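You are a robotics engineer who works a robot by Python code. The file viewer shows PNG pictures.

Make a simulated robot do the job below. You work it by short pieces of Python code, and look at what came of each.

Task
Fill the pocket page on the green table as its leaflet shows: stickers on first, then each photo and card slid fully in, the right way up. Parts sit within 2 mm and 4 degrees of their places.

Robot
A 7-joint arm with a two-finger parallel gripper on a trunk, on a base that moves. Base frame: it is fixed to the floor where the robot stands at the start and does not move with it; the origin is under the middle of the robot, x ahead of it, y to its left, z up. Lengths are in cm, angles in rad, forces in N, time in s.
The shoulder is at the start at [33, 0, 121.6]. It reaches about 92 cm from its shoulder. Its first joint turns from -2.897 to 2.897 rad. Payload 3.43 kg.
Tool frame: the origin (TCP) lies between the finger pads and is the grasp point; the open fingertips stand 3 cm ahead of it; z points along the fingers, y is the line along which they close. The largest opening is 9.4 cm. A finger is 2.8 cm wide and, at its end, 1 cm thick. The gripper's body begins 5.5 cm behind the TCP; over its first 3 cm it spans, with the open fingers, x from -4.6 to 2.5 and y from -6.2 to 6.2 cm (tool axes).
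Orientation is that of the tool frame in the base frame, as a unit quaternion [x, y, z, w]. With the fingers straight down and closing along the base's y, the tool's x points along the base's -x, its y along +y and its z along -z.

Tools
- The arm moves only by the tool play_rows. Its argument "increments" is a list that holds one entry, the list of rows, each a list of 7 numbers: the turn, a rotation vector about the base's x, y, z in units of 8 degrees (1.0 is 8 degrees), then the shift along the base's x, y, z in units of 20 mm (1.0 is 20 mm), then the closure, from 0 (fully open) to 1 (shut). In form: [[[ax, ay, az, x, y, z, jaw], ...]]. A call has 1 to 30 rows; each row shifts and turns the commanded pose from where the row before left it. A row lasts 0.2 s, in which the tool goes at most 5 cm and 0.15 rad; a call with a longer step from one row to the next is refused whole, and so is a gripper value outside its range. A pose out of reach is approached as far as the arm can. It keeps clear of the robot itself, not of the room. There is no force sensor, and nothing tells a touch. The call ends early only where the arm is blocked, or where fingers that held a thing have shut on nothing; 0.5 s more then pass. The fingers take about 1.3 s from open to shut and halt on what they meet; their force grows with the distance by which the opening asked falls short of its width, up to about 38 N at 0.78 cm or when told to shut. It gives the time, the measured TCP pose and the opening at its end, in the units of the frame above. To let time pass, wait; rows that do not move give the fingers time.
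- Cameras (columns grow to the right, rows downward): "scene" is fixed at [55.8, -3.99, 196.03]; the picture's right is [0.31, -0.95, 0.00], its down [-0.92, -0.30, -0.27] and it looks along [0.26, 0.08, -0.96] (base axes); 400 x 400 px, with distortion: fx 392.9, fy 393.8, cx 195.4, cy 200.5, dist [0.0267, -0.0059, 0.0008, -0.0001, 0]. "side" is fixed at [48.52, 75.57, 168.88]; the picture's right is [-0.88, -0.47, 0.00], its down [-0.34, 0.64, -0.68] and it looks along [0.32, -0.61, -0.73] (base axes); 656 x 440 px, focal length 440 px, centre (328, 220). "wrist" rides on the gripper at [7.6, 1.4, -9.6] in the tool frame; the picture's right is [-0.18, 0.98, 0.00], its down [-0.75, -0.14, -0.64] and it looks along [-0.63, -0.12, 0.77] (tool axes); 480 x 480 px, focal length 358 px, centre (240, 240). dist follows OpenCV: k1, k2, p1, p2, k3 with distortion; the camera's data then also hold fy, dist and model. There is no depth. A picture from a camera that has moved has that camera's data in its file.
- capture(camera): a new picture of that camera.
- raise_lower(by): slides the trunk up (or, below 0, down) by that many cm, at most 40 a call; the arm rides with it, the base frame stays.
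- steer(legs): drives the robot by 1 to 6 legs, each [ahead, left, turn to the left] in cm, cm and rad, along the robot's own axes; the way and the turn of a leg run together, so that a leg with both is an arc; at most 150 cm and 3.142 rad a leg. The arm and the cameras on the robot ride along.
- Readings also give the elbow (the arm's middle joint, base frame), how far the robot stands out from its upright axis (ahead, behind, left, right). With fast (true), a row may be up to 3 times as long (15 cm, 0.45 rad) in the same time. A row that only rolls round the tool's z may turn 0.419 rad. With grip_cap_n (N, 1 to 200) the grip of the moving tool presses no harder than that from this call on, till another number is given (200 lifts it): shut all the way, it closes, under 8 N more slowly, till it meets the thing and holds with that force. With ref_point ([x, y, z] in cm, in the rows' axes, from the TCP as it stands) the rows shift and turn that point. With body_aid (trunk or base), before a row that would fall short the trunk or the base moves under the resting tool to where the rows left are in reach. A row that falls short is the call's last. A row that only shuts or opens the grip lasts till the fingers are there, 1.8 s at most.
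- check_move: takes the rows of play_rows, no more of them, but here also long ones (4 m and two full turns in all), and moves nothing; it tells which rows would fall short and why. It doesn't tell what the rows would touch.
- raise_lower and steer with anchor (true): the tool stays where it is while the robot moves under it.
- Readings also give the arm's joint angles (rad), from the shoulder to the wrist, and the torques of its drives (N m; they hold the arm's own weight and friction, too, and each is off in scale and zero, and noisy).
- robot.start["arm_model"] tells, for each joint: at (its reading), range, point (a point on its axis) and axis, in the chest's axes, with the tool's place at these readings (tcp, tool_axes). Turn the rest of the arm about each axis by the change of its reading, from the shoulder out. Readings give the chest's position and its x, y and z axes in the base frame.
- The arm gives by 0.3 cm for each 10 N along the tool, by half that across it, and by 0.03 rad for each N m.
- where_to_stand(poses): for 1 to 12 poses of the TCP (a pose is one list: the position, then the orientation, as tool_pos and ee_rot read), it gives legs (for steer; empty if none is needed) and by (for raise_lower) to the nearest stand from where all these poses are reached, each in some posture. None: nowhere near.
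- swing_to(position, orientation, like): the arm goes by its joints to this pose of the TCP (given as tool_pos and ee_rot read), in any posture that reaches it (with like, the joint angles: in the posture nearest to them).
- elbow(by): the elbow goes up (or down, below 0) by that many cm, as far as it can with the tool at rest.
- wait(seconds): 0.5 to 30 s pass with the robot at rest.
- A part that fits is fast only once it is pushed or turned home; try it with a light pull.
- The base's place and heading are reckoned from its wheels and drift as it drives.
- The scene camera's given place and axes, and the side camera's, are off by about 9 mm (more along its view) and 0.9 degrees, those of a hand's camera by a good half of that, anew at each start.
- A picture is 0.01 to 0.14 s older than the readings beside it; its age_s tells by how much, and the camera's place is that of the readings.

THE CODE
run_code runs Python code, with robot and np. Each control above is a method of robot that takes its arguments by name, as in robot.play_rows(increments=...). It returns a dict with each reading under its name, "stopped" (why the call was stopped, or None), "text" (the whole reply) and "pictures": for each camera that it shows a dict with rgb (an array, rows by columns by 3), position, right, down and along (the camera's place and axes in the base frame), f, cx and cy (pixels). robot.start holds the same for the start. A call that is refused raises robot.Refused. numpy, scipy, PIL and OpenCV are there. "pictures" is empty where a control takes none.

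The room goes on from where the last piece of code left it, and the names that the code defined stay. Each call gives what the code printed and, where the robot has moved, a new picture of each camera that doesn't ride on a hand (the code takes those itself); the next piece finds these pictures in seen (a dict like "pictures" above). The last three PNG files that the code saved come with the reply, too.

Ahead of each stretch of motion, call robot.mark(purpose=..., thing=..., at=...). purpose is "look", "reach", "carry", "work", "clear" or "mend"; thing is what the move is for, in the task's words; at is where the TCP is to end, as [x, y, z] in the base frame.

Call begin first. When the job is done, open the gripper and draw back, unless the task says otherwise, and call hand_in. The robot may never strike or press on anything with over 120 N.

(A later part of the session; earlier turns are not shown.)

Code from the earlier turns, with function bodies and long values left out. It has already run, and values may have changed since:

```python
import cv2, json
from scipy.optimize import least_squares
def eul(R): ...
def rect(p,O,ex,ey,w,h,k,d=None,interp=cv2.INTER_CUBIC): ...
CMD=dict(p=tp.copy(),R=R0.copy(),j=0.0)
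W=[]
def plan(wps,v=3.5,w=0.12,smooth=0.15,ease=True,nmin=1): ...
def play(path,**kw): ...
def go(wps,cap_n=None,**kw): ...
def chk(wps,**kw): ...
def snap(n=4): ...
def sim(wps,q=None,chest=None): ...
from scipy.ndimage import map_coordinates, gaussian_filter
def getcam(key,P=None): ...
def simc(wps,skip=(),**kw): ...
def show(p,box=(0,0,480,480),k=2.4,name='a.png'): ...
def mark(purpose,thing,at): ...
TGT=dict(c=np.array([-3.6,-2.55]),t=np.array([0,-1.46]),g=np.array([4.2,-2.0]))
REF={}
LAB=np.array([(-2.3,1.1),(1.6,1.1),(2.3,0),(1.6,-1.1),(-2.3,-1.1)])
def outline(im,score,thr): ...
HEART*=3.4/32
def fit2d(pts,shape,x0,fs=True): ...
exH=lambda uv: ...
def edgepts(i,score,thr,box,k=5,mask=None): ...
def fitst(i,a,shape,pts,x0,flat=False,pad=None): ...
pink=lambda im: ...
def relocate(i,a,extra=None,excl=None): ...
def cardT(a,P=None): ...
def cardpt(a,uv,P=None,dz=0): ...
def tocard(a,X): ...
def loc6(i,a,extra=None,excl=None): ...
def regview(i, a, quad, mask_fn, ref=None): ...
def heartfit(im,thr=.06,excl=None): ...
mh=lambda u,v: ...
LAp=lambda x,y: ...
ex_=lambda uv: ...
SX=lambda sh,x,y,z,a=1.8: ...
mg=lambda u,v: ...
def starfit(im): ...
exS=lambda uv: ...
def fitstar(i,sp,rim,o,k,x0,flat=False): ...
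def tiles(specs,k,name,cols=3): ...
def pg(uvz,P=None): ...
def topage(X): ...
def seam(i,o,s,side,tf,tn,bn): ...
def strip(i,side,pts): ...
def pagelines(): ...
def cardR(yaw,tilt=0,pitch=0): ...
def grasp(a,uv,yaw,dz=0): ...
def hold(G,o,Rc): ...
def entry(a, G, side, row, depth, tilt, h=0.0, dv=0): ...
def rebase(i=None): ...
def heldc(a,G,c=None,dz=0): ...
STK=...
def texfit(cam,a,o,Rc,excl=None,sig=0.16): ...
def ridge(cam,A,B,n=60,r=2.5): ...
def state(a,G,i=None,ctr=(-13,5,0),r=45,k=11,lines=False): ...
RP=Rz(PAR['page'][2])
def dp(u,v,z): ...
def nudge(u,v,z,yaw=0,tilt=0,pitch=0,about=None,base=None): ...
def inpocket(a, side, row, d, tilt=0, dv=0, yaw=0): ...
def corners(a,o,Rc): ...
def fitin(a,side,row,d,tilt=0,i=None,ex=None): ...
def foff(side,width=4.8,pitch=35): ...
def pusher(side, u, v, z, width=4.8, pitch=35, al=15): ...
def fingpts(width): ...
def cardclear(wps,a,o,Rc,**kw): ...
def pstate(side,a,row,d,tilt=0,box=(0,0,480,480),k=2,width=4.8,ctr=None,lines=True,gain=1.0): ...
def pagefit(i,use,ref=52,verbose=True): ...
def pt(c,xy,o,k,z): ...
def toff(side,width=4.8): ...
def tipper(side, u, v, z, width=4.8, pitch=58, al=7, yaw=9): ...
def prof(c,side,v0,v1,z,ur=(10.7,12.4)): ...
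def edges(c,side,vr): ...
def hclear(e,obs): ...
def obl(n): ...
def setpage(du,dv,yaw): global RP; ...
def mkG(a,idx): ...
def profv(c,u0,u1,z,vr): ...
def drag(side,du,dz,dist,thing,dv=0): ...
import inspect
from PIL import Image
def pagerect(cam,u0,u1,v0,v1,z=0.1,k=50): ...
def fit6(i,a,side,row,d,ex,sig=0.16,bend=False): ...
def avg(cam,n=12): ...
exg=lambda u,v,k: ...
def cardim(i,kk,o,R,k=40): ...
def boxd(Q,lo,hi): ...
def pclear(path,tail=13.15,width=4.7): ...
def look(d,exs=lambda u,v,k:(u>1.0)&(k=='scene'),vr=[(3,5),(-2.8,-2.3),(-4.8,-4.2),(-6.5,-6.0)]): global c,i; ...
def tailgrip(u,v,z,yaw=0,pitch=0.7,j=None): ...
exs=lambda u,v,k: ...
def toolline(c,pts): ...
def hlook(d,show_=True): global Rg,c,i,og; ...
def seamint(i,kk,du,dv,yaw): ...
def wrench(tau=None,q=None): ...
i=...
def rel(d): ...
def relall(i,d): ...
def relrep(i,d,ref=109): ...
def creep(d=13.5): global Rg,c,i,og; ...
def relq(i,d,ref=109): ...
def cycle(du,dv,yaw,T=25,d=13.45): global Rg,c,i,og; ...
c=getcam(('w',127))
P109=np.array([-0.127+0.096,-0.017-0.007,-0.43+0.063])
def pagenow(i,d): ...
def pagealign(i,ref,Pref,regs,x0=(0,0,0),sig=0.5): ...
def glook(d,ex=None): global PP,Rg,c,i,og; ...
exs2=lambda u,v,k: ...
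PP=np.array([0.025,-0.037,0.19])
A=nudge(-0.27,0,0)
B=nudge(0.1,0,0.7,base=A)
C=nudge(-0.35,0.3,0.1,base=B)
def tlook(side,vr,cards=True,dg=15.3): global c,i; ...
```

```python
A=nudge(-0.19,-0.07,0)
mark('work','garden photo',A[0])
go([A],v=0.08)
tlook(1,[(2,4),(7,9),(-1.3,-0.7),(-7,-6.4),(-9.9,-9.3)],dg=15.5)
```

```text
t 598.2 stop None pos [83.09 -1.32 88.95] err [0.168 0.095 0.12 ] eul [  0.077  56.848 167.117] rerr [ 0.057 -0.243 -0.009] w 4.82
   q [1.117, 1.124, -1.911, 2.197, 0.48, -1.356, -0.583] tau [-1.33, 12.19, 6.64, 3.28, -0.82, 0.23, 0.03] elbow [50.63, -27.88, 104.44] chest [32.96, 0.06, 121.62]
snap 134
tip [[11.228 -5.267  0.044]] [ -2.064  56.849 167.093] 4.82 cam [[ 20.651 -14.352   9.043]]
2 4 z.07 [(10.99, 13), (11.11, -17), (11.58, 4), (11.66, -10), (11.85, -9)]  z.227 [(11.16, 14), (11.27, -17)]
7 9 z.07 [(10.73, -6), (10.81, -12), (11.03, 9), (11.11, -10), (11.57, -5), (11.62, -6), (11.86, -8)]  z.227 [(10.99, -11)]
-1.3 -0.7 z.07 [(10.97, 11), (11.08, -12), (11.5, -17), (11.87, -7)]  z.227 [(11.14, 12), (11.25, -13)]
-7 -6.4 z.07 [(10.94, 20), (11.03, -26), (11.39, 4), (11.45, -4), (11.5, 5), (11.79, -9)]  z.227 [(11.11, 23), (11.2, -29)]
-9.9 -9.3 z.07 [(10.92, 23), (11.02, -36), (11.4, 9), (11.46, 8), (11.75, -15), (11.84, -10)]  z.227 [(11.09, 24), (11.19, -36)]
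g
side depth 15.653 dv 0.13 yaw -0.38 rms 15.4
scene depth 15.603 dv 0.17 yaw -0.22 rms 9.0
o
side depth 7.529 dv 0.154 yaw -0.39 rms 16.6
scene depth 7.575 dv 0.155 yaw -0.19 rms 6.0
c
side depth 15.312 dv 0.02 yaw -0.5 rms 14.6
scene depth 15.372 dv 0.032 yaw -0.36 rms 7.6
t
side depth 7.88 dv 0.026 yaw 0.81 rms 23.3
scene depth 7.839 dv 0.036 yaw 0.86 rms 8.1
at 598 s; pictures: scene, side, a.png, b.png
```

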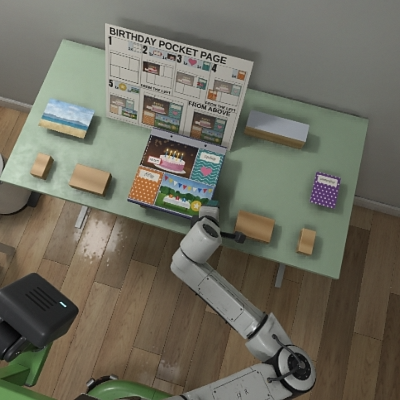

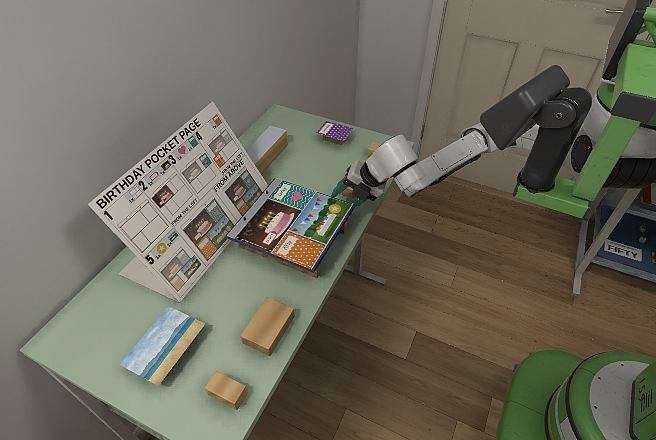

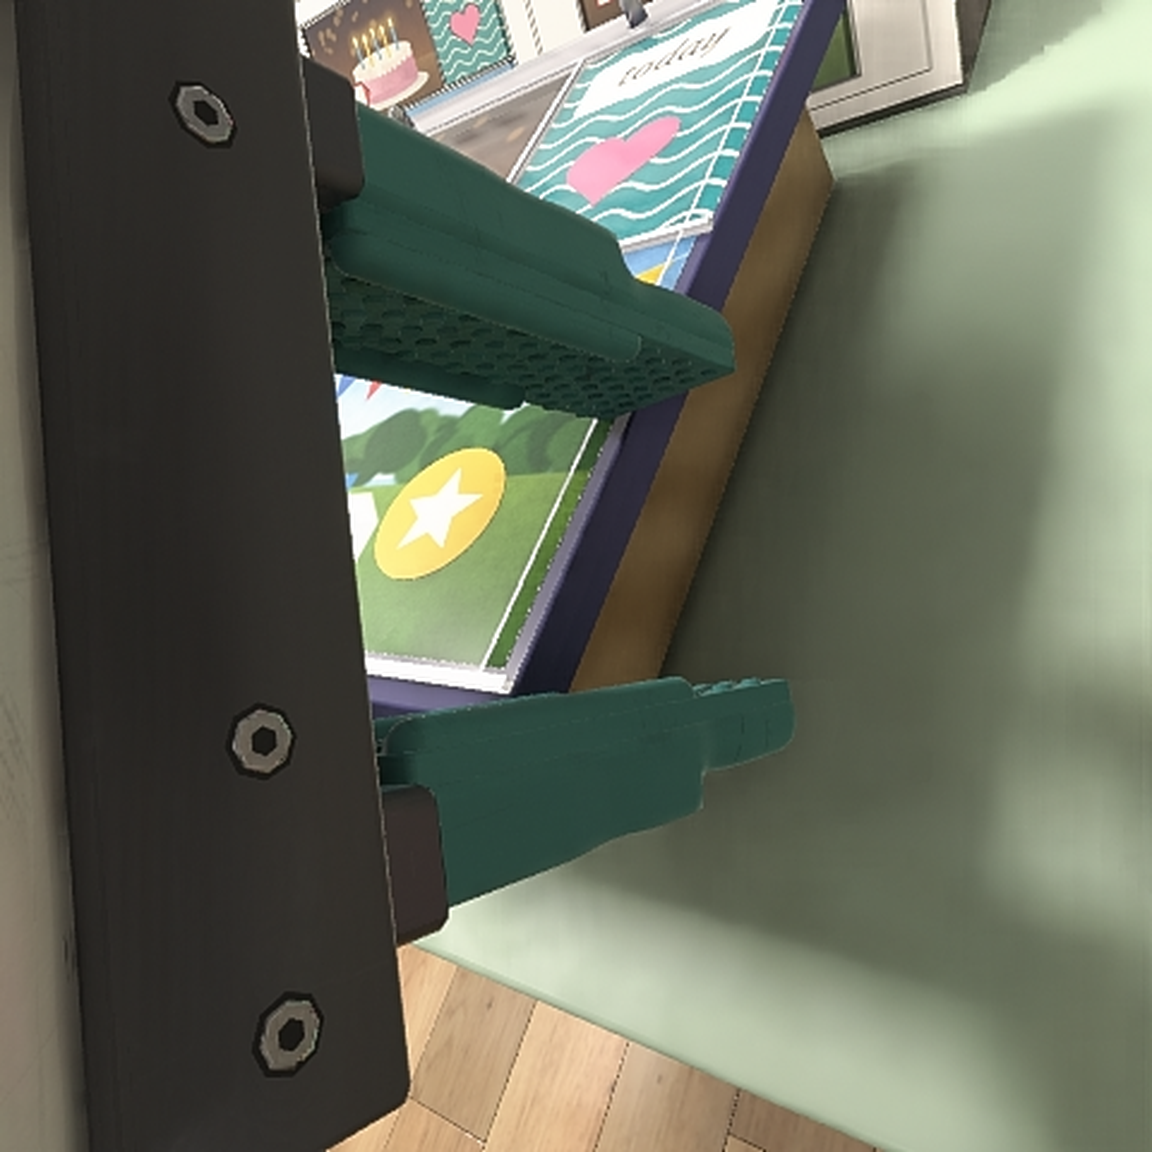

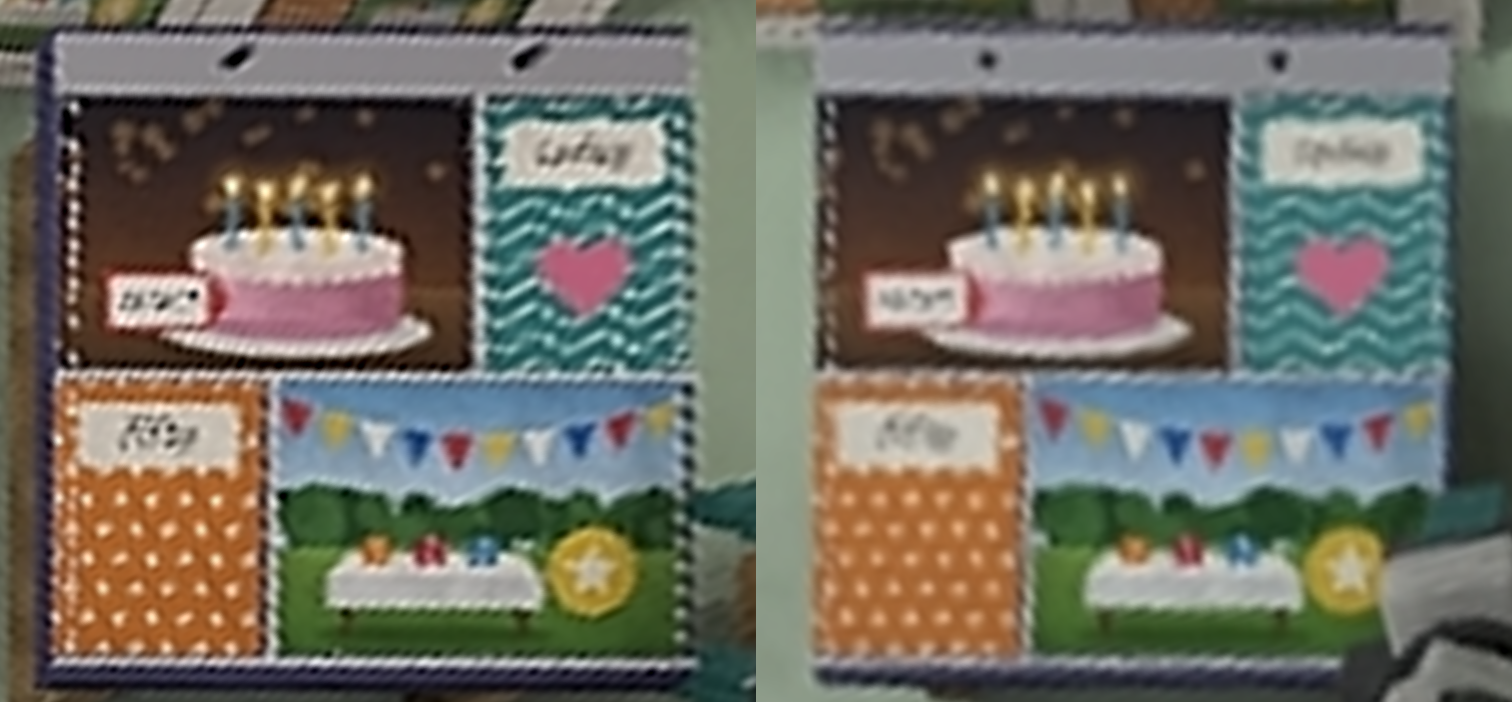

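```python
PP=np.array([-0.08,0.013,-0.12]); setpage(*PP)
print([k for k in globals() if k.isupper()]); print(TGT)
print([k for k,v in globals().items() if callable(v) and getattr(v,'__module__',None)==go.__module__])
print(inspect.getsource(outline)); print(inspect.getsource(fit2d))
i=134
print('g'); fitin('g',1,-1,15.5,0,i,ex=exs2)
for a,s_,r_,d_ in (('o',-1,-1,7.8),('c',-1,1,15.45),('t',1,1,7.8)): print(a); fitin(a,s_,r_,d_,0,i)
Image.fromarray(np.hstack([REF[a][0] for a in 'tc']).astype(np.uint8)).save('a.png')
Image.fromarray(pagerect(getcam(('w',134)),2,13,-1,12,0.05,80)).save('b.png')
```

```text
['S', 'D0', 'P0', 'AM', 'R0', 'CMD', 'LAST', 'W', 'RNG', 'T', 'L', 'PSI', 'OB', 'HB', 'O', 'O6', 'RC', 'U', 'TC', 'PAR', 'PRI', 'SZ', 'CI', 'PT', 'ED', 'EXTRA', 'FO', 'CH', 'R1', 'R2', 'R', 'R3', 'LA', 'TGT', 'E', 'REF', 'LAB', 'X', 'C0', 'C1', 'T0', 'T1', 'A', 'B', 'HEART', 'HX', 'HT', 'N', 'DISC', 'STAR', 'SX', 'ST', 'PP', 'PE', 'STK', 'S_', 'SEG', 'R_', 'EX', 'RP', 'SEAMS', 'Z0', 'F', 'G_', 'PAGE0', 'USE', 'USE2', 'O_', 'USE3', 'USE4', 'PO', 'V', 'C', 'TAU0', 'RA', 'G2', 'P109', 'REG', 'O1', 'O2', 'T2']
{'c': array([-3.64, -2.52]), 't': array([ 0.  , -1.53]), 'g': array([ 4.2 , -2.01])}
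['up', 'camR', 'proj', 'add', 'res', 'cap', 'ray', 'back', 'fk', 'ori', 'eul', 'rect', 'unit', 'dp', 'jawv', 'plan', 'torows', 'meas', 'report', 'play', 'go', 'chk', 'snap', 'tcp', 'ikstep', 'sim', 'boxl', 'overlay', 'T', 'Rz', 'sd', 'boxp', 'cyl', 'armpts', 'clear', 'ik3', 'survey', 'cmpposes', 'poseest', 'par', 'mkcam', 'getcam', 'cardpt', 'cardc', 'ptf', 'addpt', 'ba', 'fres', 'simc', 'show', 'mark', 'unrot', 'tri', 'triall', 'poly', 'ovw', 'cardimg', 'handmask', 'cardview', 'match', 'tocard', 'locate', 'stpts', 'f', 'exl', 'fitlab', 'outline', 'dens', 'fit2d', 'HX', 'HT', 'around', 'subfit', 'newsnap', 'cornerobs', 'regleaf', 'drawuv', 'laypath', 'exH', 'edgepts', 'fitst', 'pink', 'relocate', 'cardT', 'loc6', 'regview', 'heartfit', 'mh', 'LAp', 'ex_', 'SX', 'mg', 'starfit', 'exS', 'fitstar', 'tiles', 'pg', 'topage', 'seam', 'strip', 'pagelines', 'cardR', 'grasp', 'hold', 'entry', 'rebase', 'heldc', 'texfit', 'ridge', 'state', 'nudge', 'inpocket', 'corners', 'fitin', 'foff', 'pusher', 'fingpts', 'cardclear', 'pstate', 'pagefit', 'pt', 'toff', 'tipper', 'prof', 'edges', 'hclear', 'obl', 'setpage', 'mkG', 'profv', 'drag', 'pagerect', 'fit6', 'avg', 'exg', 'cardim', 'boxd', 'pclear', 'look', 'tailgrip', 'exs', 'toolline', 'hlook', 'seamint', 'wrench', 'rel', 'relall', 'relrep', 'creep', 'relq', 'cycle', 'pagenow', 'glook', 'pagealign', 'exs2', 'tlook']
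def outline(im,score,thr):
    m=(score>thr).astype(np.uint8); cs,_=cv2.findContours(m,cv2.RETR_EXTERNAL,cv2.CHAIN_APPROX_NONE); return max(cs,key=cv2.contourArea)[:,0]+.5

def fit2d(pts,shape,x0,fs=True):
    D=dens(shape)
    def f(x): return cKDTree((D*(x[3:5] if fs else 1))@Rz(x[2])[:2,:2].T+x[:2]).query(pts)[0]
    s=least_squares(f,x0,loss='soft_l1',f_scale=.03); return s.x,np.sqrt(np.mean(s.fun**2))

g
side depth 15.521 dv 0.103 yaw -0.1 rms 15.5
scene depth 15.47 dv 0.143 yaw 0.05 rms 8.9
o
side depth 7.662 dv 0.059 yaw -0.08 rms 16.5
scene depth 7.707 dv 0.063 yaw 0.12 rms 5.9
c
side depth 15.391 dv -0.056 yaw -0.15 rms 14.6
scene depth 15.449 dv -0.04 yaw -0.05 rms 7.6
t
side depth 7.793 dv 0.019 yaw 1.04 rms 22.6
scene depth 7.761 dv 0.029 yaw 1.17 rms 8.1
at 598 s; pictures: a.png, b.png
```

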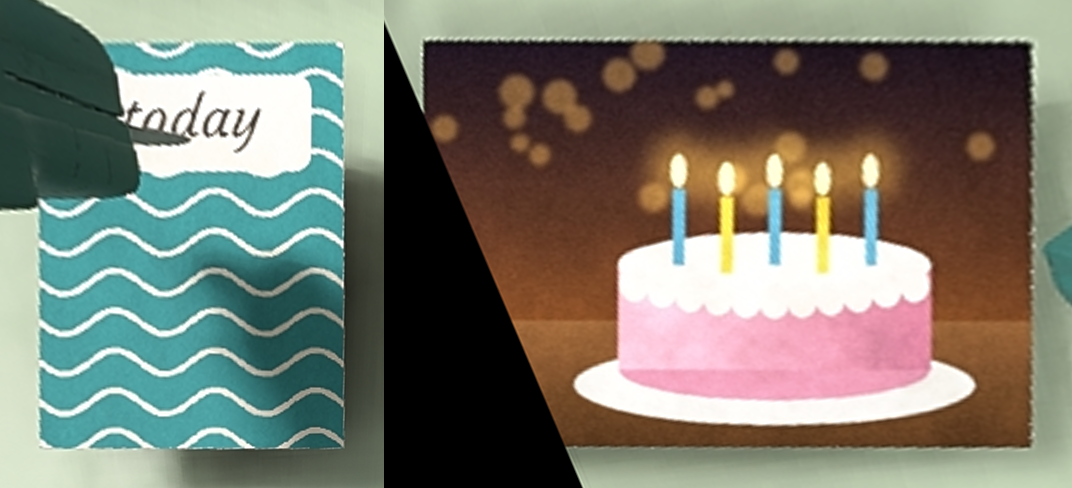

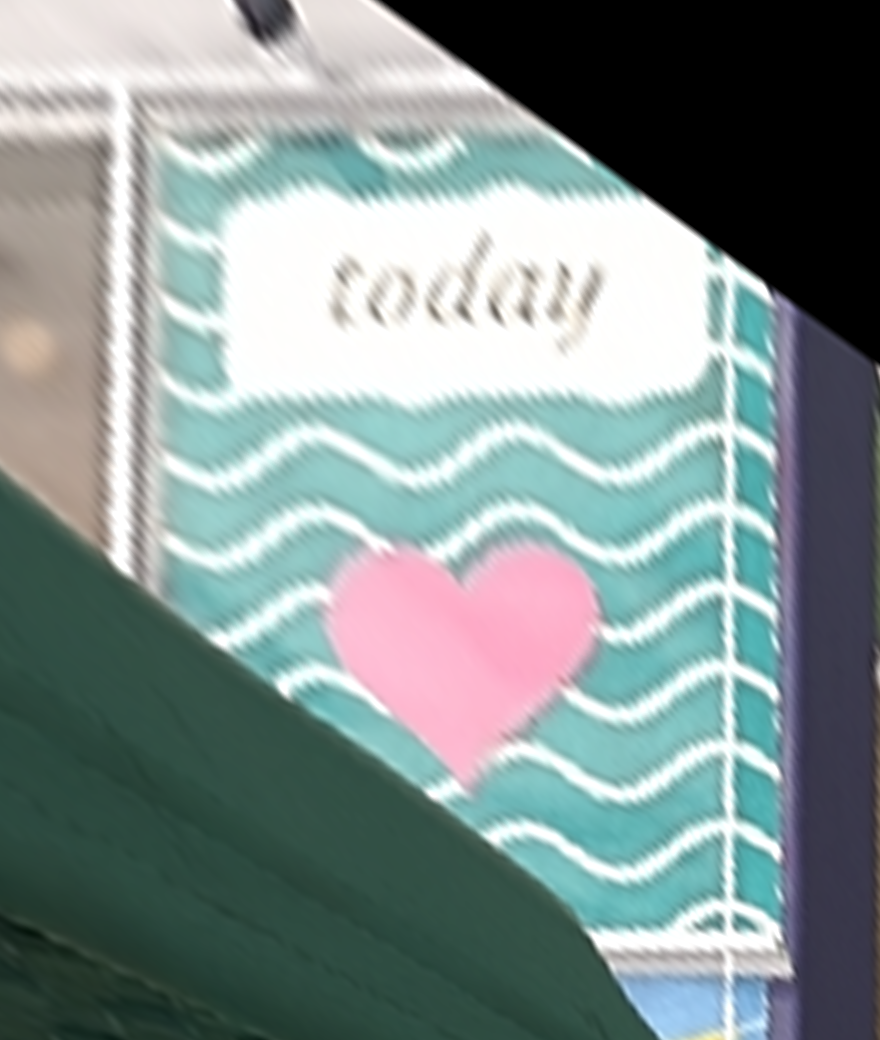

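```python
print(HEART.min(0),HEART.max(0),LAB)
def regcard(cam,a,o,Rc,bad=None,k=80):
    ref,rm,(w,h)=REF[a]
    im=rect(cam,o+Rc@[h,w,0],-Rc[:,1],-Rc[:,0],2*w,2*h,k)
    rf=cv2.resize(ref.astype(np.float32),None,fx=k/40,fy=k/40,interpolation=cv2.INTER_CUBIC); m=cv2.resize(cv2.erode(rm,np.ones((15,15),np.uint8)),None,fx=k/40,fy=k/40,interpolation=cv2.INTER_NEAREST)>0
    H_,W_=min(im.shape[0],rf.shape[0]),min(im.shape[1],rf.shape[1]); im=im[:H_,:W_]; rf=rf[:H_,:W_]; m=m[:H_,:W_]
    yy,xx=np.mgrid[:H_,:W_]; u=(xx+.5)/k-w; v=h-(yy+.5)/k
    m&=(abs(u)<w-1.15)&(abs(v)<4.8)&~STK[a](u,v)
    if bad: m&=~bad(u,v,im)
    g1=gaussian_filter(im.astype(float),(5,5,0)); g0=gaussian_filter(rf,(6,6,0)); m[1::2]=0; m[:,1::2]=0; m[2::4]=0; m[:,2::4]=0
    uu,vv=u[m],v[m]; A=g0[m]/255; A=np.c_[A,A**2,np.ones(len(A)),uu,vv,uu*vv,uu*uu,vv*vv,A*uu[:,None],A*vv[:,None]]; Q,_=np.linalg.qr(A)
    def wp(x,u,v): return u+x[0]+(x[2]*u+x[3]*v)/5, v+x[1]+(x[4]*u+x[5]*v)/5
    def f(x):
        x=x-1; a_,b_=wp(x,uu,vv); I=np.stack([map_coordinates(g1[...,c_],[(h-b_)*k-.5,(a_+w)*k-.5],order=1) for c_ in range(3)],1); return np.r_[(I-Q@(Q.T@I)).ravel(),x[2:]*500]
    s=least_squares(f,np.ones(6),diff_step=.005,loss='soft_l1',f_scale=6); x=s.x-1
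    a_,b_=wp(x,u,v); out=cv2.remap(im,((a_+w)*k-.5).astype(np.float32),((h-b_)*k-.5).astype(np.float32),cv2.INTER_CUBIC); print(a,x,np.std(s.fun).round(1)); return out
dark=lambda im:cv2.dilate((im.astype(int).sum(2)<260).astype(np.uint8),np.ones((41,41),np.uint8))>0
outs=[]
for j in (108,132,134):
    o,Rc=inpocket('t',1,1,7.78,0,0.02,1.1)
    im=regcard(getcam(('w',j)),'t',o,Rc,lambda u,v,im:dark(im)|(u>3.0)); outs.append(im)
    f_=im.astype(float); co=outline(im,f_[...,0]-f_[...,1],10); w,h=REF['t'][2]; uv=np.c_[co[:,0]/80-w,h-co[:,1]/80]
    print(j,'heart',fit2d(uv,HEART,[0.01,-1.53,0.1,1,1]),(uv.min(0)+uv.max(0))/2)
Image.fromarray(np.hstack(outs)).resize((1536,650)).save('a.png')
```

```text
[-1.7   -1.537] [1.7   1.537] [[-2.3  1.1]
 [ 1.6  1.1]
 [ 2.3  0. ]
 [ 1.6 -1.1]
 [-2.3 -1.1]]
t [ 0.14  -0.076  0.005  0.042 -0.049 -0.013] 5.1
108 heart (array([-0.016, -1.209, -4.269,  1.038,  0.655]), np.float64(0.1831034906428006)) [-0.112 -1.156]
t [ 0.05   0.078  0.031 -0.006 -0.006  0.021] 6.2
132 heart (array([-0.098, -1.701,  0.102,  1.01 ,  1.048]), np.float64(0.02860072199231575)) [-0.106 -1.588]
t [ 0.028  0.046 -0.013  0.017 -0.039 -0.006] 5.8
134 heart (array([-0.112, -1.699, -0.007,  1.012,  1.048]), np.float64(0.02588580386619192)) [-0.119 -1.619]
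at 598 s; pictures: a.png
```

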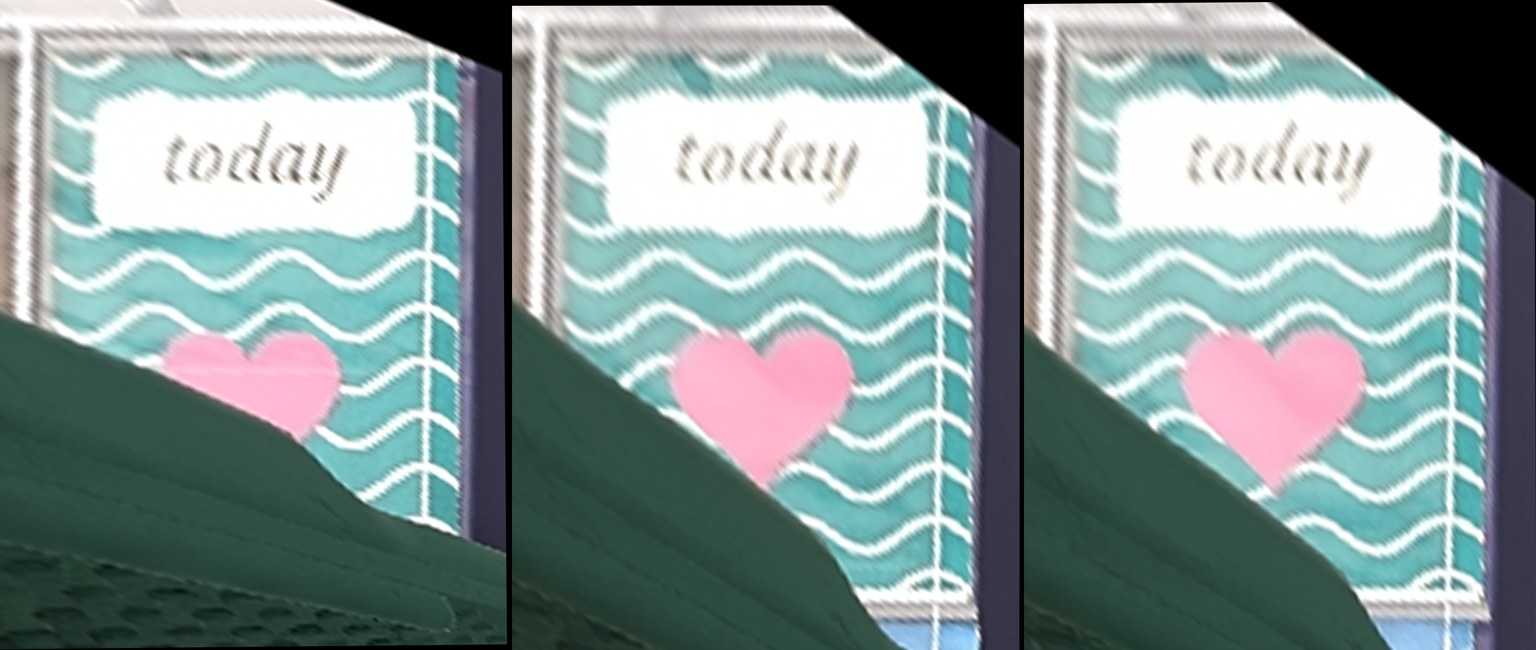

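```python
for im in outs[1:]:
    for thr in (0.0,0.04): heartfit(im,thr)
for j in (104,109,129,134):
    setpage(*{104:(-0.075,0.003,-0.37),109:P109,129:(0.025,-0.037,0.19),134:PP}[j])
    for kk in ('side','scene'):
        o,Rc=inpocket('t',1,1,7.8,0,0.02,1.1); t=texfit(getcam((kk,j)),'t',o,Rc,lambda u,v:u>2.9)
        w,h=REF['t'][2]; im=rect(getcam((kk,j)),t[0]+t[1]@[h,w,0],-t[1][:,1],-t[1][:,0],2*w,2*h,80); print(j,kk,end=' '); heartfit(im,0.06)
setpage(*PP)
# star
for j in (130,132,134):
    o,Rc=inpocket('g',1,-1,{130:13.85,132:15.05,134:15.5}[j],0,0.08,0)
    im=regcard(getcam(('w',j)),'g',o,Rc,lambda u,v,im:(cv2.dilate(((im[...,1]<105)).astype(np.uint8),np.ones((41,41),np.uint8))>0)|(u>5.0)|(u<0))
    try: starfit(im)
    except Exception as e: print(e)
Image.fromarray(im).save('a.png')
print([ (j,topage(getcam(('w',j))['tp'])[0].round(1),round(W[j]['w'],1)) for j in range(20,53)])
```

```text
heart u,v,yaw,grow [-0.102 -1.673 -0.43   0.059] 0.044
heart u,v,yaw,grow [-0.1   -1.68  -0.269  0.019] 0.021
heart u,v,yaw,grow [-0.113 -1.671 -0.367  0.062] 0.039
heart u,v,yaw,grow [-0.112 -1.681 -0.275  0.02 ] 0.019
104 side heart u,v,yaw,grow [-0.05  -1.734  1.048  0.033] 0.031
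104 scene heart u,v,yaw,grow [-0.074 -1.748  1.032 -0.02 ] 0.024
109 side heart u,v,yaw,grow [-0.044 -1.72   0.634  0.034] 0.031
109 scene heart u,v,yaw,grow [-0.078 -1.751  1.016 -0.004] 0.027
129 side heart u,v,yaw,grow [-0.044 -1.747  0.801  0.033] 0.033
129 scene heart u,v,yaw,grow [-0.066 -1.738  0.547 -0.011] 0.028
134 side heart u,v,yaw,grow [-0.059 -1.767  0.695  0.021] 0.031
134 scene heart u,v,yaw,grow [-0.08  -1.743  1.249 -0.019] 0.029
g [ 0.307 -0.142 -0.139 -0.004 -0.058 -0.183] 2.6
disc [ 4.138 -1.957  1.646] star (array([ 4.168, -1.982,  0.949,  1.032,  1.004]), np.float64(0.02348816215441925))
g [-0.014 -0.043  0.006 -0.003 -0.008 -0.017] 3.9
disc [ 4.129 -1.943  1.627] star (array([ 4.146, -1.943, -0.528,  1.009,  1.053]), np.float64(0.022731673846076408))
g [ 0.003  0.065  0.013  0.056 -0.052 -0.064] 3.1
disc [ 4.13  -1.946  1.63 ] star (array([ 4.152, -1.959,  0.277,  1.019,  1.081]), np.float64(0.022749756559423757))
[(20, array([22.4, -9.9, -0.9]), 1.3), (21, array([22.5, -9.5, -0.3]), 0.0), (22, array([22.3, -9.6, -1. ]), 0.0), (23, array([31. , 14. ,  6.1]), 1.5), (24, array([31.5, 17.6, -0.1]), 1.5), (25, array([31.6, 19. , -0.4]), 0.5), (26, array([31.6, 19.2,  0.5]), 0.0), (27, array([29.1, 16.7,  4.8]), 0.0), (28, array([-7.6, -0.8,  9.8]), 0.0), (29, array([-41.7,  -9.6,   3.5]), 0.0), (30, array([-42.1, -10.2,  -0.2]), 1.3), (31, array([-42.1, -10.1,  -0.6]), 1.4), (32, array([-42. , -10.1,  -0.4]), 1.3), (33, array([-42.1, -10. ,  -0.4]), 0.9), (34, array([-42. ,  -9.7,  -0.7]), 1.3), (35, array([-42. ,  -9.7,  -0.7]), 1.6), (36, array([-41.9,  -9.8,  -0. ]), 1.6), (37, array([-42.6,  -7.3,  -0.8]), 1.6), (38, array([-42.7,  -7.3,  -0.7]), 1.3), (39, array([-42.7,  -7.3,  -0.8]), 1.3), (40, array([10.5, -3.3,  9.8]), 1.6), (41, array([24.9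, 14.1,  5.8]), 1.6), (42, array([24.9, 17.7, -0.3]), 1.6), (43, array([24.9, 18.8, -0.4]), 0.5), (44, array([24.9, 19. ,  0.6]), 0.0), (45, array([-12.2,  -5.3,   9.2]), 0.0), (46, array([-21.8, -10.4,   3.6]), 0.0), (47, array([-21.8,  -9.7,  -0.4]), 1.9), (48, array([-21.8,  -9.5,  -1. ]), 1.9), (49, array([-20.8, -10.4,   3.1]), 1.9), (50, array([ 17.4, -16.5,  -4.1]), 1.9), (51, array([ 18.5, -13.5,  -3.8]), 0.0), (52, array([ 18.5, -13.6,  -1.3]), 0.0)]
at 598 s; pictures: a.png
```

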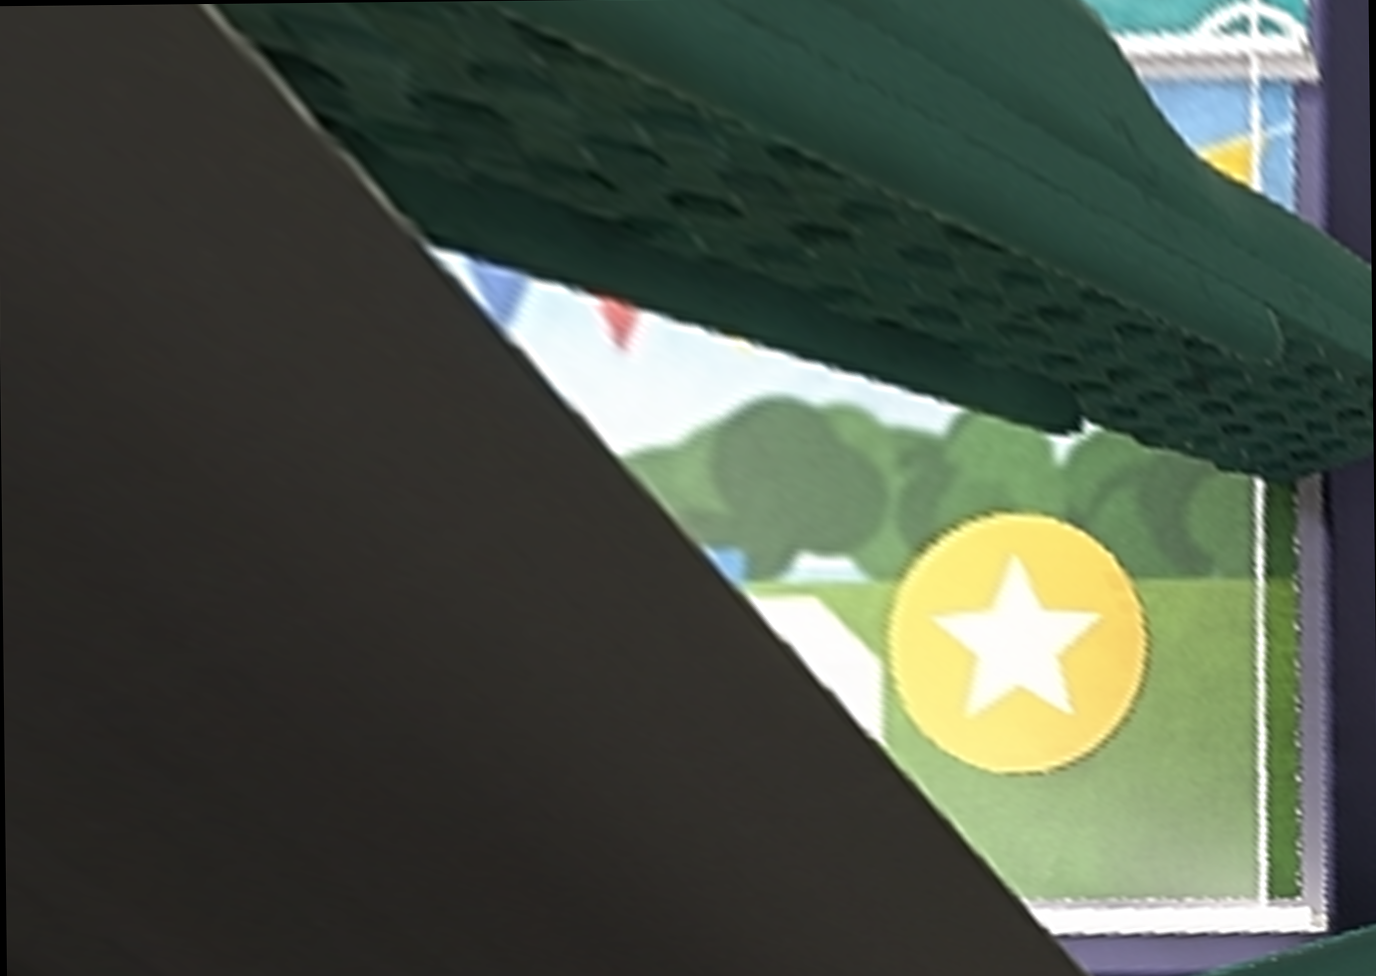

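```python
A=nudge(0.1,0,0.9); B=tipper(1,11.8,-5.8,4.6); 
Cm=tipper(-1,-12.0,-5.8,4.6); D=tipper(-1,-11.9,-5.4,1.2); E_=tipper(-1,-11.68,-5.35,0.5)
wps=[A,B,Cm,D,E_]
sim(wps); simc(wps); print(chk(wps))
path=plan(wps,v=1.6,w=0.09,smooth=0.06); pclear(path,tail=11.6,width=4.8); print(W[91]['q'])
```

```text
[82.925 -1.515 89.73 ] [ -0.  57. 167.] q [ 1.12  1.14 -1.9   2.21  0.5  -1.37 -0.59] elb [ 50.7 -28.2 105. ] wr [ 71.8  -1.5 106.9] a6 [ 0.79 -0.35  0.51] 
[82.565 -1.887 93.543] [ -0.  57. 167.] q [ 1.12  1.19 -1.82  2.28  0.59 -1.43 -0.58] elb [ 51.2 -29.  107. ] wr [ 71.5  -1.8 110.8] a6 [ 0.79 -0.35  0.51] 
[81.729 25.448 93.543] [   4.   57. -167.] q [ 0.36  1.02 -1.6   2.03  0.48 -1.75  0.1 ] elb [ 63.8  -7.5 102.1] wr [ 70.7  24.7 110.8] a6 [ 0.84 -0.07  0.54] 
[82.132 25.36  90.143] [   4.   57. -167.] q [ 0.38  0.98 -1.65  1.98  0.42 -1.67  0.1 ] elb [ 62.9  -7.7 100.8] wr [ 71.1  24.6 107.4] a6 [ 0.84 -0.08  0.54] 
[82.189 25.142 89.443] [   4.   57. -167.] q [ 0.39  0.97 -1.67  1.97  0.41 -1.66  0.09] elb [ 62.6  -7.9 100.5] wr [ 71.1  24.4 106.7] a6 [ 0.84 -0.08  0.54] 
rows 13 qend [ 0.38  0.97 -1.66  1.97  0.41 -1.66  0.09] margin 0.28 [(5.6, ('body', 'page')), (6.5, ('box', 'page')), (9.0, ('body', 'garden')), (9.2, ('cam', 'page')), (10.1, ('box', 'garden'))]
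every row is in reach
[11.38 -5.43  0.44] lower card/board 0.74 0.24 upper 0.25 0.35 {}
[11.52 -5.54  1.74] lower card/board 0.84 0.39 upper 1.56 1.66 {}
[11.54 -5.66  3.15] lower card/board 0.96 0.58 upper 2.96 3.06 {}
[11.05 -5.74  4.11] lower card/board 0.99 0.93 upper 3.92 4.02 {}
[10.04 -5.76  4.58] lower card/board 1.31 1.4 upper 4.39 4.49 {}
[ 8.59 -5.73  4.65] lower card/board 1.37 1.46 upper 4.46 4.56 {}
[ 7.08 -5.71  4.67] lower card/board 1.38 1.47 upper 4.49 4.59 {}
[ 5.57 -5.68  4.7 ] lower card/board 1.39 1.48 upper 4.51 4.61 {}
[ 4.07 -5.65  4.72] lower card/board 1.4 1.5 upper 4.53 4.63 {}
[ 2.57 -5.62  4.74] lower card/board 1.42 1.51 upper 4.55 4.65 {}
[ 1.06 -5.6   4.76] lower card/board 1.43 1.53 upper 4.57 4.67 {}
[-0.44 -5.57  4.78] lower card/board 1.45 1.55 upper 4.59 4.69 {}
[-1.94 -5.55  4.8 ] lower card/board 1.46 1.55 upper 4.6 4.7 {}
[-3.44 -5.52  4.82] lower card/board 1.44 1.54 upper 4.58 4.68 {}
[-4.94 -5.5   4.84] lower card/board 1.43 1.52 upper 4.56 4.66 {}
[-6.44 -5.48  4.85] lower card/board 2.29 1.5 upper 4.74 4.64 {}
[-7.94 -5.46  4.87] lower card/board 3.72 1.49 upper 5.36 4.62 {}
[-9.44 -5.44  4.89] lower card/board 5.26 1.47 upper 6.28 4.6 {}
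[-10.94  -5.42   4.9 ] lower card/board 6.84 1.46 upper 7.4 4.57 {}
[-12.43  -5.4    4.92] lower card/board 8.4 1.45 upper 8.64 4.55 {}
[-13.65  -5.35   4.65] lower card/board 9.64 1.17 upper 9.58 4.25 {}
[-14.39  -5.25   3.9 ] lower card/board 10.33 0.89 upper 9.96 3.48 {}
[-14.6   -5.11   2.66] lower card/board 10.52 0.83 upper 9.76 2.23 {}
[-14.52  -4.96   1.35] lower card/board 10.41 0.72 upper 9.41 0.93 {}
[-14.38  -4.92   0.84] lower card/board 10.26 0.56 upper 9.2 0.41 {}
[0.047, 0.527, -0.958, 1.822, 0.003, -1.742, -0.483]
at 598 s; pictures: scene, side
```

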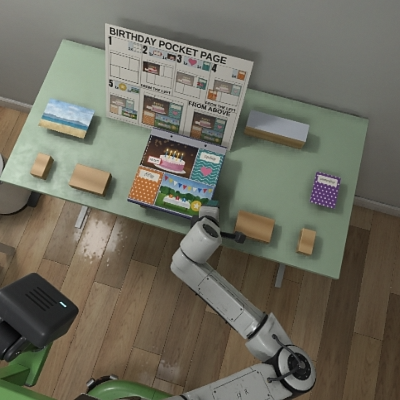

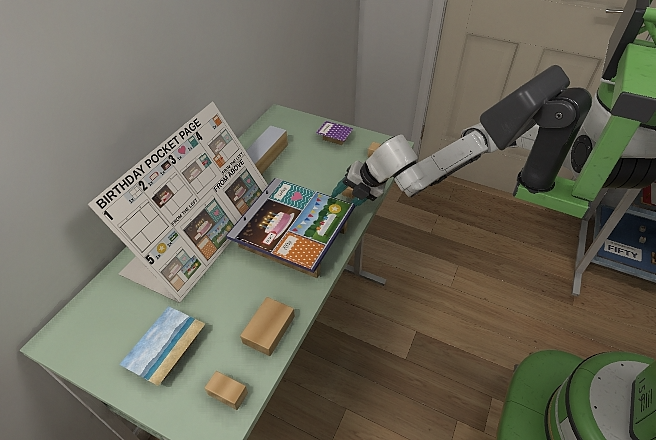

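```python
A0=nudge(0,0,0.2); A=nudge(0,0,0.6); B=tipper(1,12.1,-5.8,4.8)
Cm=tipper(-1,-12.4,-5.8,4.8); D=tipper(-1,-12.0,-5.4,1.3); E_=tipper(-1,-11.68,-5.35,0.55)
sv=dict(CMD); CMD.update(p=A[0],R=A[1]); path=[A0,A]+plan([B,Cm,D,E_],v=1.6,w=0.09,smooth=0.06); CMD.update(sv); print(len(path))
mark('mend','orange card',E_[0])
play(path)
tlook(-1,[(-9.8,-9.0),(-8,-7),(-6.6,-6.2),(-2,-1),(2,4)],dg=15.5)
```

```text
28
t 604.1 stop None pos [82.17 24.96 89.33] err [-0.019 -0.182 -0.163] eul [   4.354   57.596 -166.862] rerr [0.031 0.276 0.489] w 4.81
   q [0.387, 0.976, -1.663, 1.972, 0.417, -1.656, 0.084] tau [-0.06, 14.79, 7.82, 4.0, -1.58, 0.16, 0.09] elbow [62.48, -8.17, 100.53] chest [32.97, -0.01, 121.5]
snap 135
tip [[-11.571  -5.277   0.483]] [   2.44    57.512 -166.976] 4.81 cam [[ -6.053 -16.55    7.759]]
-9.8 -9.0 z.07 [(-10.72, -5), (-11.18, 29), (-11.26, -27), (-11.46, 7), (-11.69, 13)]  z.227 [(-11.07, 30), (-11.15, -26)]
-8 -7 z.07 [(-11.18, 5), (-11.26, -12), (-11.68, 33), (-11.74, -4)]  z.227 [(-11.15, -11), (-11.57, 35)]
-6.6 -6.2 z.07 [(-11.18, 5), (-11.27, -7), (-11.68, 40), (-11.74, -5)]  z.227 [(-11.57, 40)]
-2 -1 z.07 [(-10.82, -6), (-10.87, -6), (-11.18, 19), (-11.26, -20), (-11.62, 13)]  z.227 [(-11.07, 22), (-11.17, -21)]
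2 4 z.07 [(-11.16, 32), (-11.28, -33), (-11.54, 13), (-11.74, 4), (-11.87, -5), (-12.12, 4), (-12.26, -6)]  z.227 [(-11.05, 30), (-11.17, -36)]
g
side depth 15.508 dv 0.028 yaw 0.13 rms 32.5
scene depth 15.473 dv 0.049 yaw -0.18 rms 10.4
o
side depth 7.635 dv 0.094 yaw -0.66 rms 40.8
scene depth 7.688 dv 0.059 yaw 0.07 rms 11.3
c
side depth 15.393 dv -0.065 yaw -0.19 rms 14.6
scene depth 15.438 dv -0.042 yaw -0.09 rms 7.6
t
side depth 7.782 dv 0.006 yaw 1.06 rms 23.2
scene depth 7.772 dv 0.014 yaw 1.13 rms 8.3
at 604 s; pictures: scene, side, a.png, b.png
```

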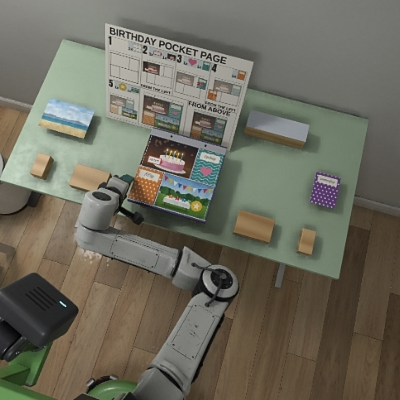

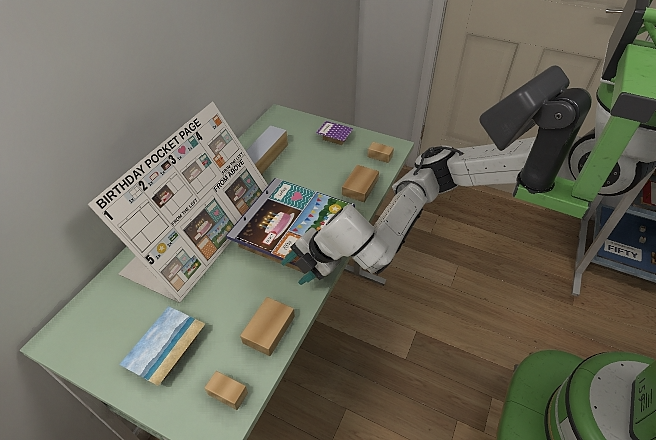

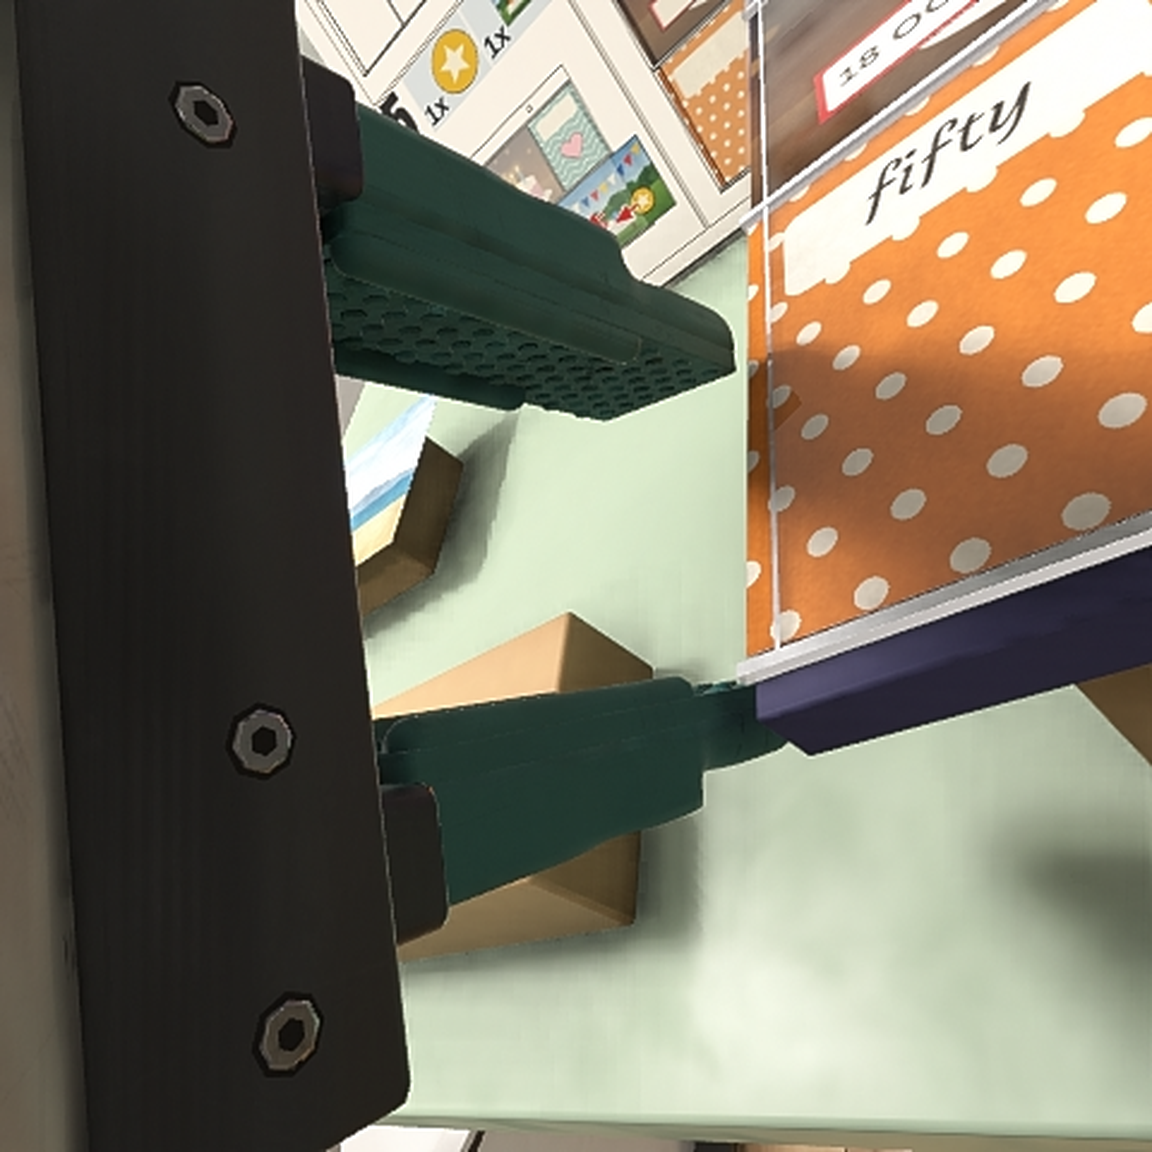

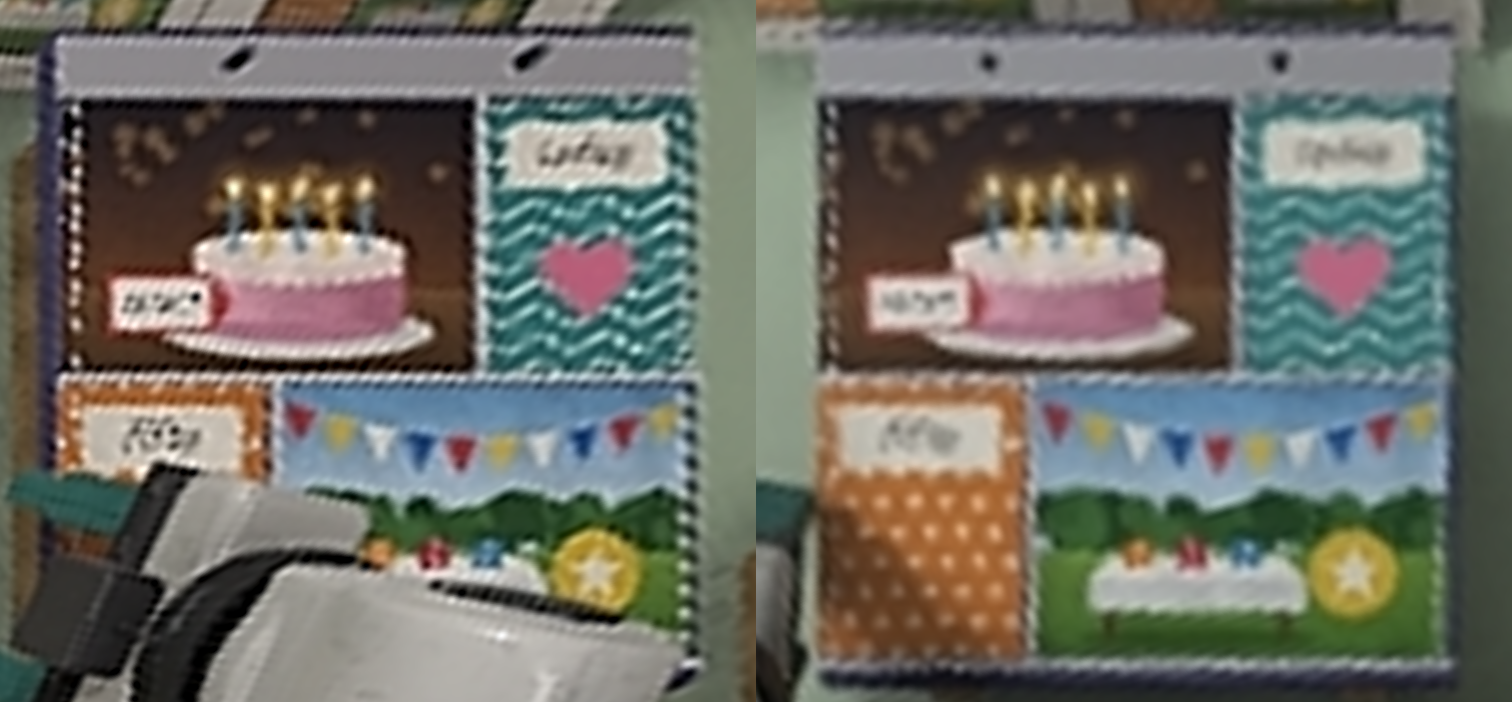

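```python
rebase()
drag(-1,-0.02,-0.63,0.38,'orange card',dv=-0.1)
tlook(-1,[(-10.2,-9.9),(-8,-7),(-6.6,-6.2),(-3.3,-2.7),(2,4)],dg=15.5)
```

```text
t 606.3 stop None pos [82.08 24.96 88.86] err [-0.085  0.312  0.056] eul [   4.142   57.198 -167.151] rerr [-0.072 -0.319  0.099] w 4.84
   q [0.398, 0.967, -1.677, 1.974, 0.401, -1.648, 0.082] tau [0.57, 13.28, 6.68, 3.3, -0.79, -0.3, 0.11] elbow [62.18, -8.53, 100.35] chest [32.95, 0.0, 121.5]
snap 136
tip [[-11.413  -5.377   0.037]] [   2.488   57.182 -167.117] 4.84 cam [[ -5.872 -16.69    7.246]]
-10.2 -9.9 z.07 [(-10.73, 4), (-10.98, -8), (-11.1, -6), (-11.2, 37), (-11.28, -40), (-11.47, -19), (-11.58, 28), (-11.63, -4)]  z.227 [(-11.08, 37), (-11.16, -40)]
-8 -7 z.07 [(-11.19, 20), (-11.27, -21), (-11.47, -9), (-11.57, 51), (-11.64, -5), (-11.71, 4)]  z.227 [(-11.07, 19), (-11.15, -17)]
-6.6 -6.2 z.07 [(-11.19, 7), (-11.28, -12), (-11.41, 4), (-11.46, -10), (-11.59, 37), (-11.65, -6)]  z.227 [(-11.16, -13), (-11.44, 38)]
-3.3 -2.7 z.07 [(-10.72, -4), (-11.21, 37), (-11.31, -19), (-11.37, 4), (-11.47, -23), (-11.58, 29), (-11.95, -8), (-12.12, -7), (-12.23, -7)]  z.227 [(-11.09, 35), (-11.35, -26)]
2 4 z.07 [(-11.22, 18), (-11.31, -38), (-11.61, 12), (-11.71, -8), (-12.11, -5), (-12.3, 5)]  z.227 [(-11.07, 19), (-11.19, -39)]
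g
side depth 15.474 dv 0.041 yaw -0.0 rms 33.6
scene depth 15.449 dv 0.041 yaw -0.15 rms 10.5
o
side depth 7.805 dv -0.069 yaw -1.35 rms 38.9
scene depth 7.927 dv -0.07 yaw 0.14 rms 10.5
c
side depth 15.415 dv -0.075 yaw -0.15 rms 14.6
scene depth 15.457 dv -0.053 yaw -0.07 rms 7.5
t
side depth 7.764 dv 0.005 yaw 1.08 rms 22.9
scene depth 7.752 dv 0.01 yaw 1.14 rms 8.4
at 606 s; pictures: scene, side, a.png, b.png
```

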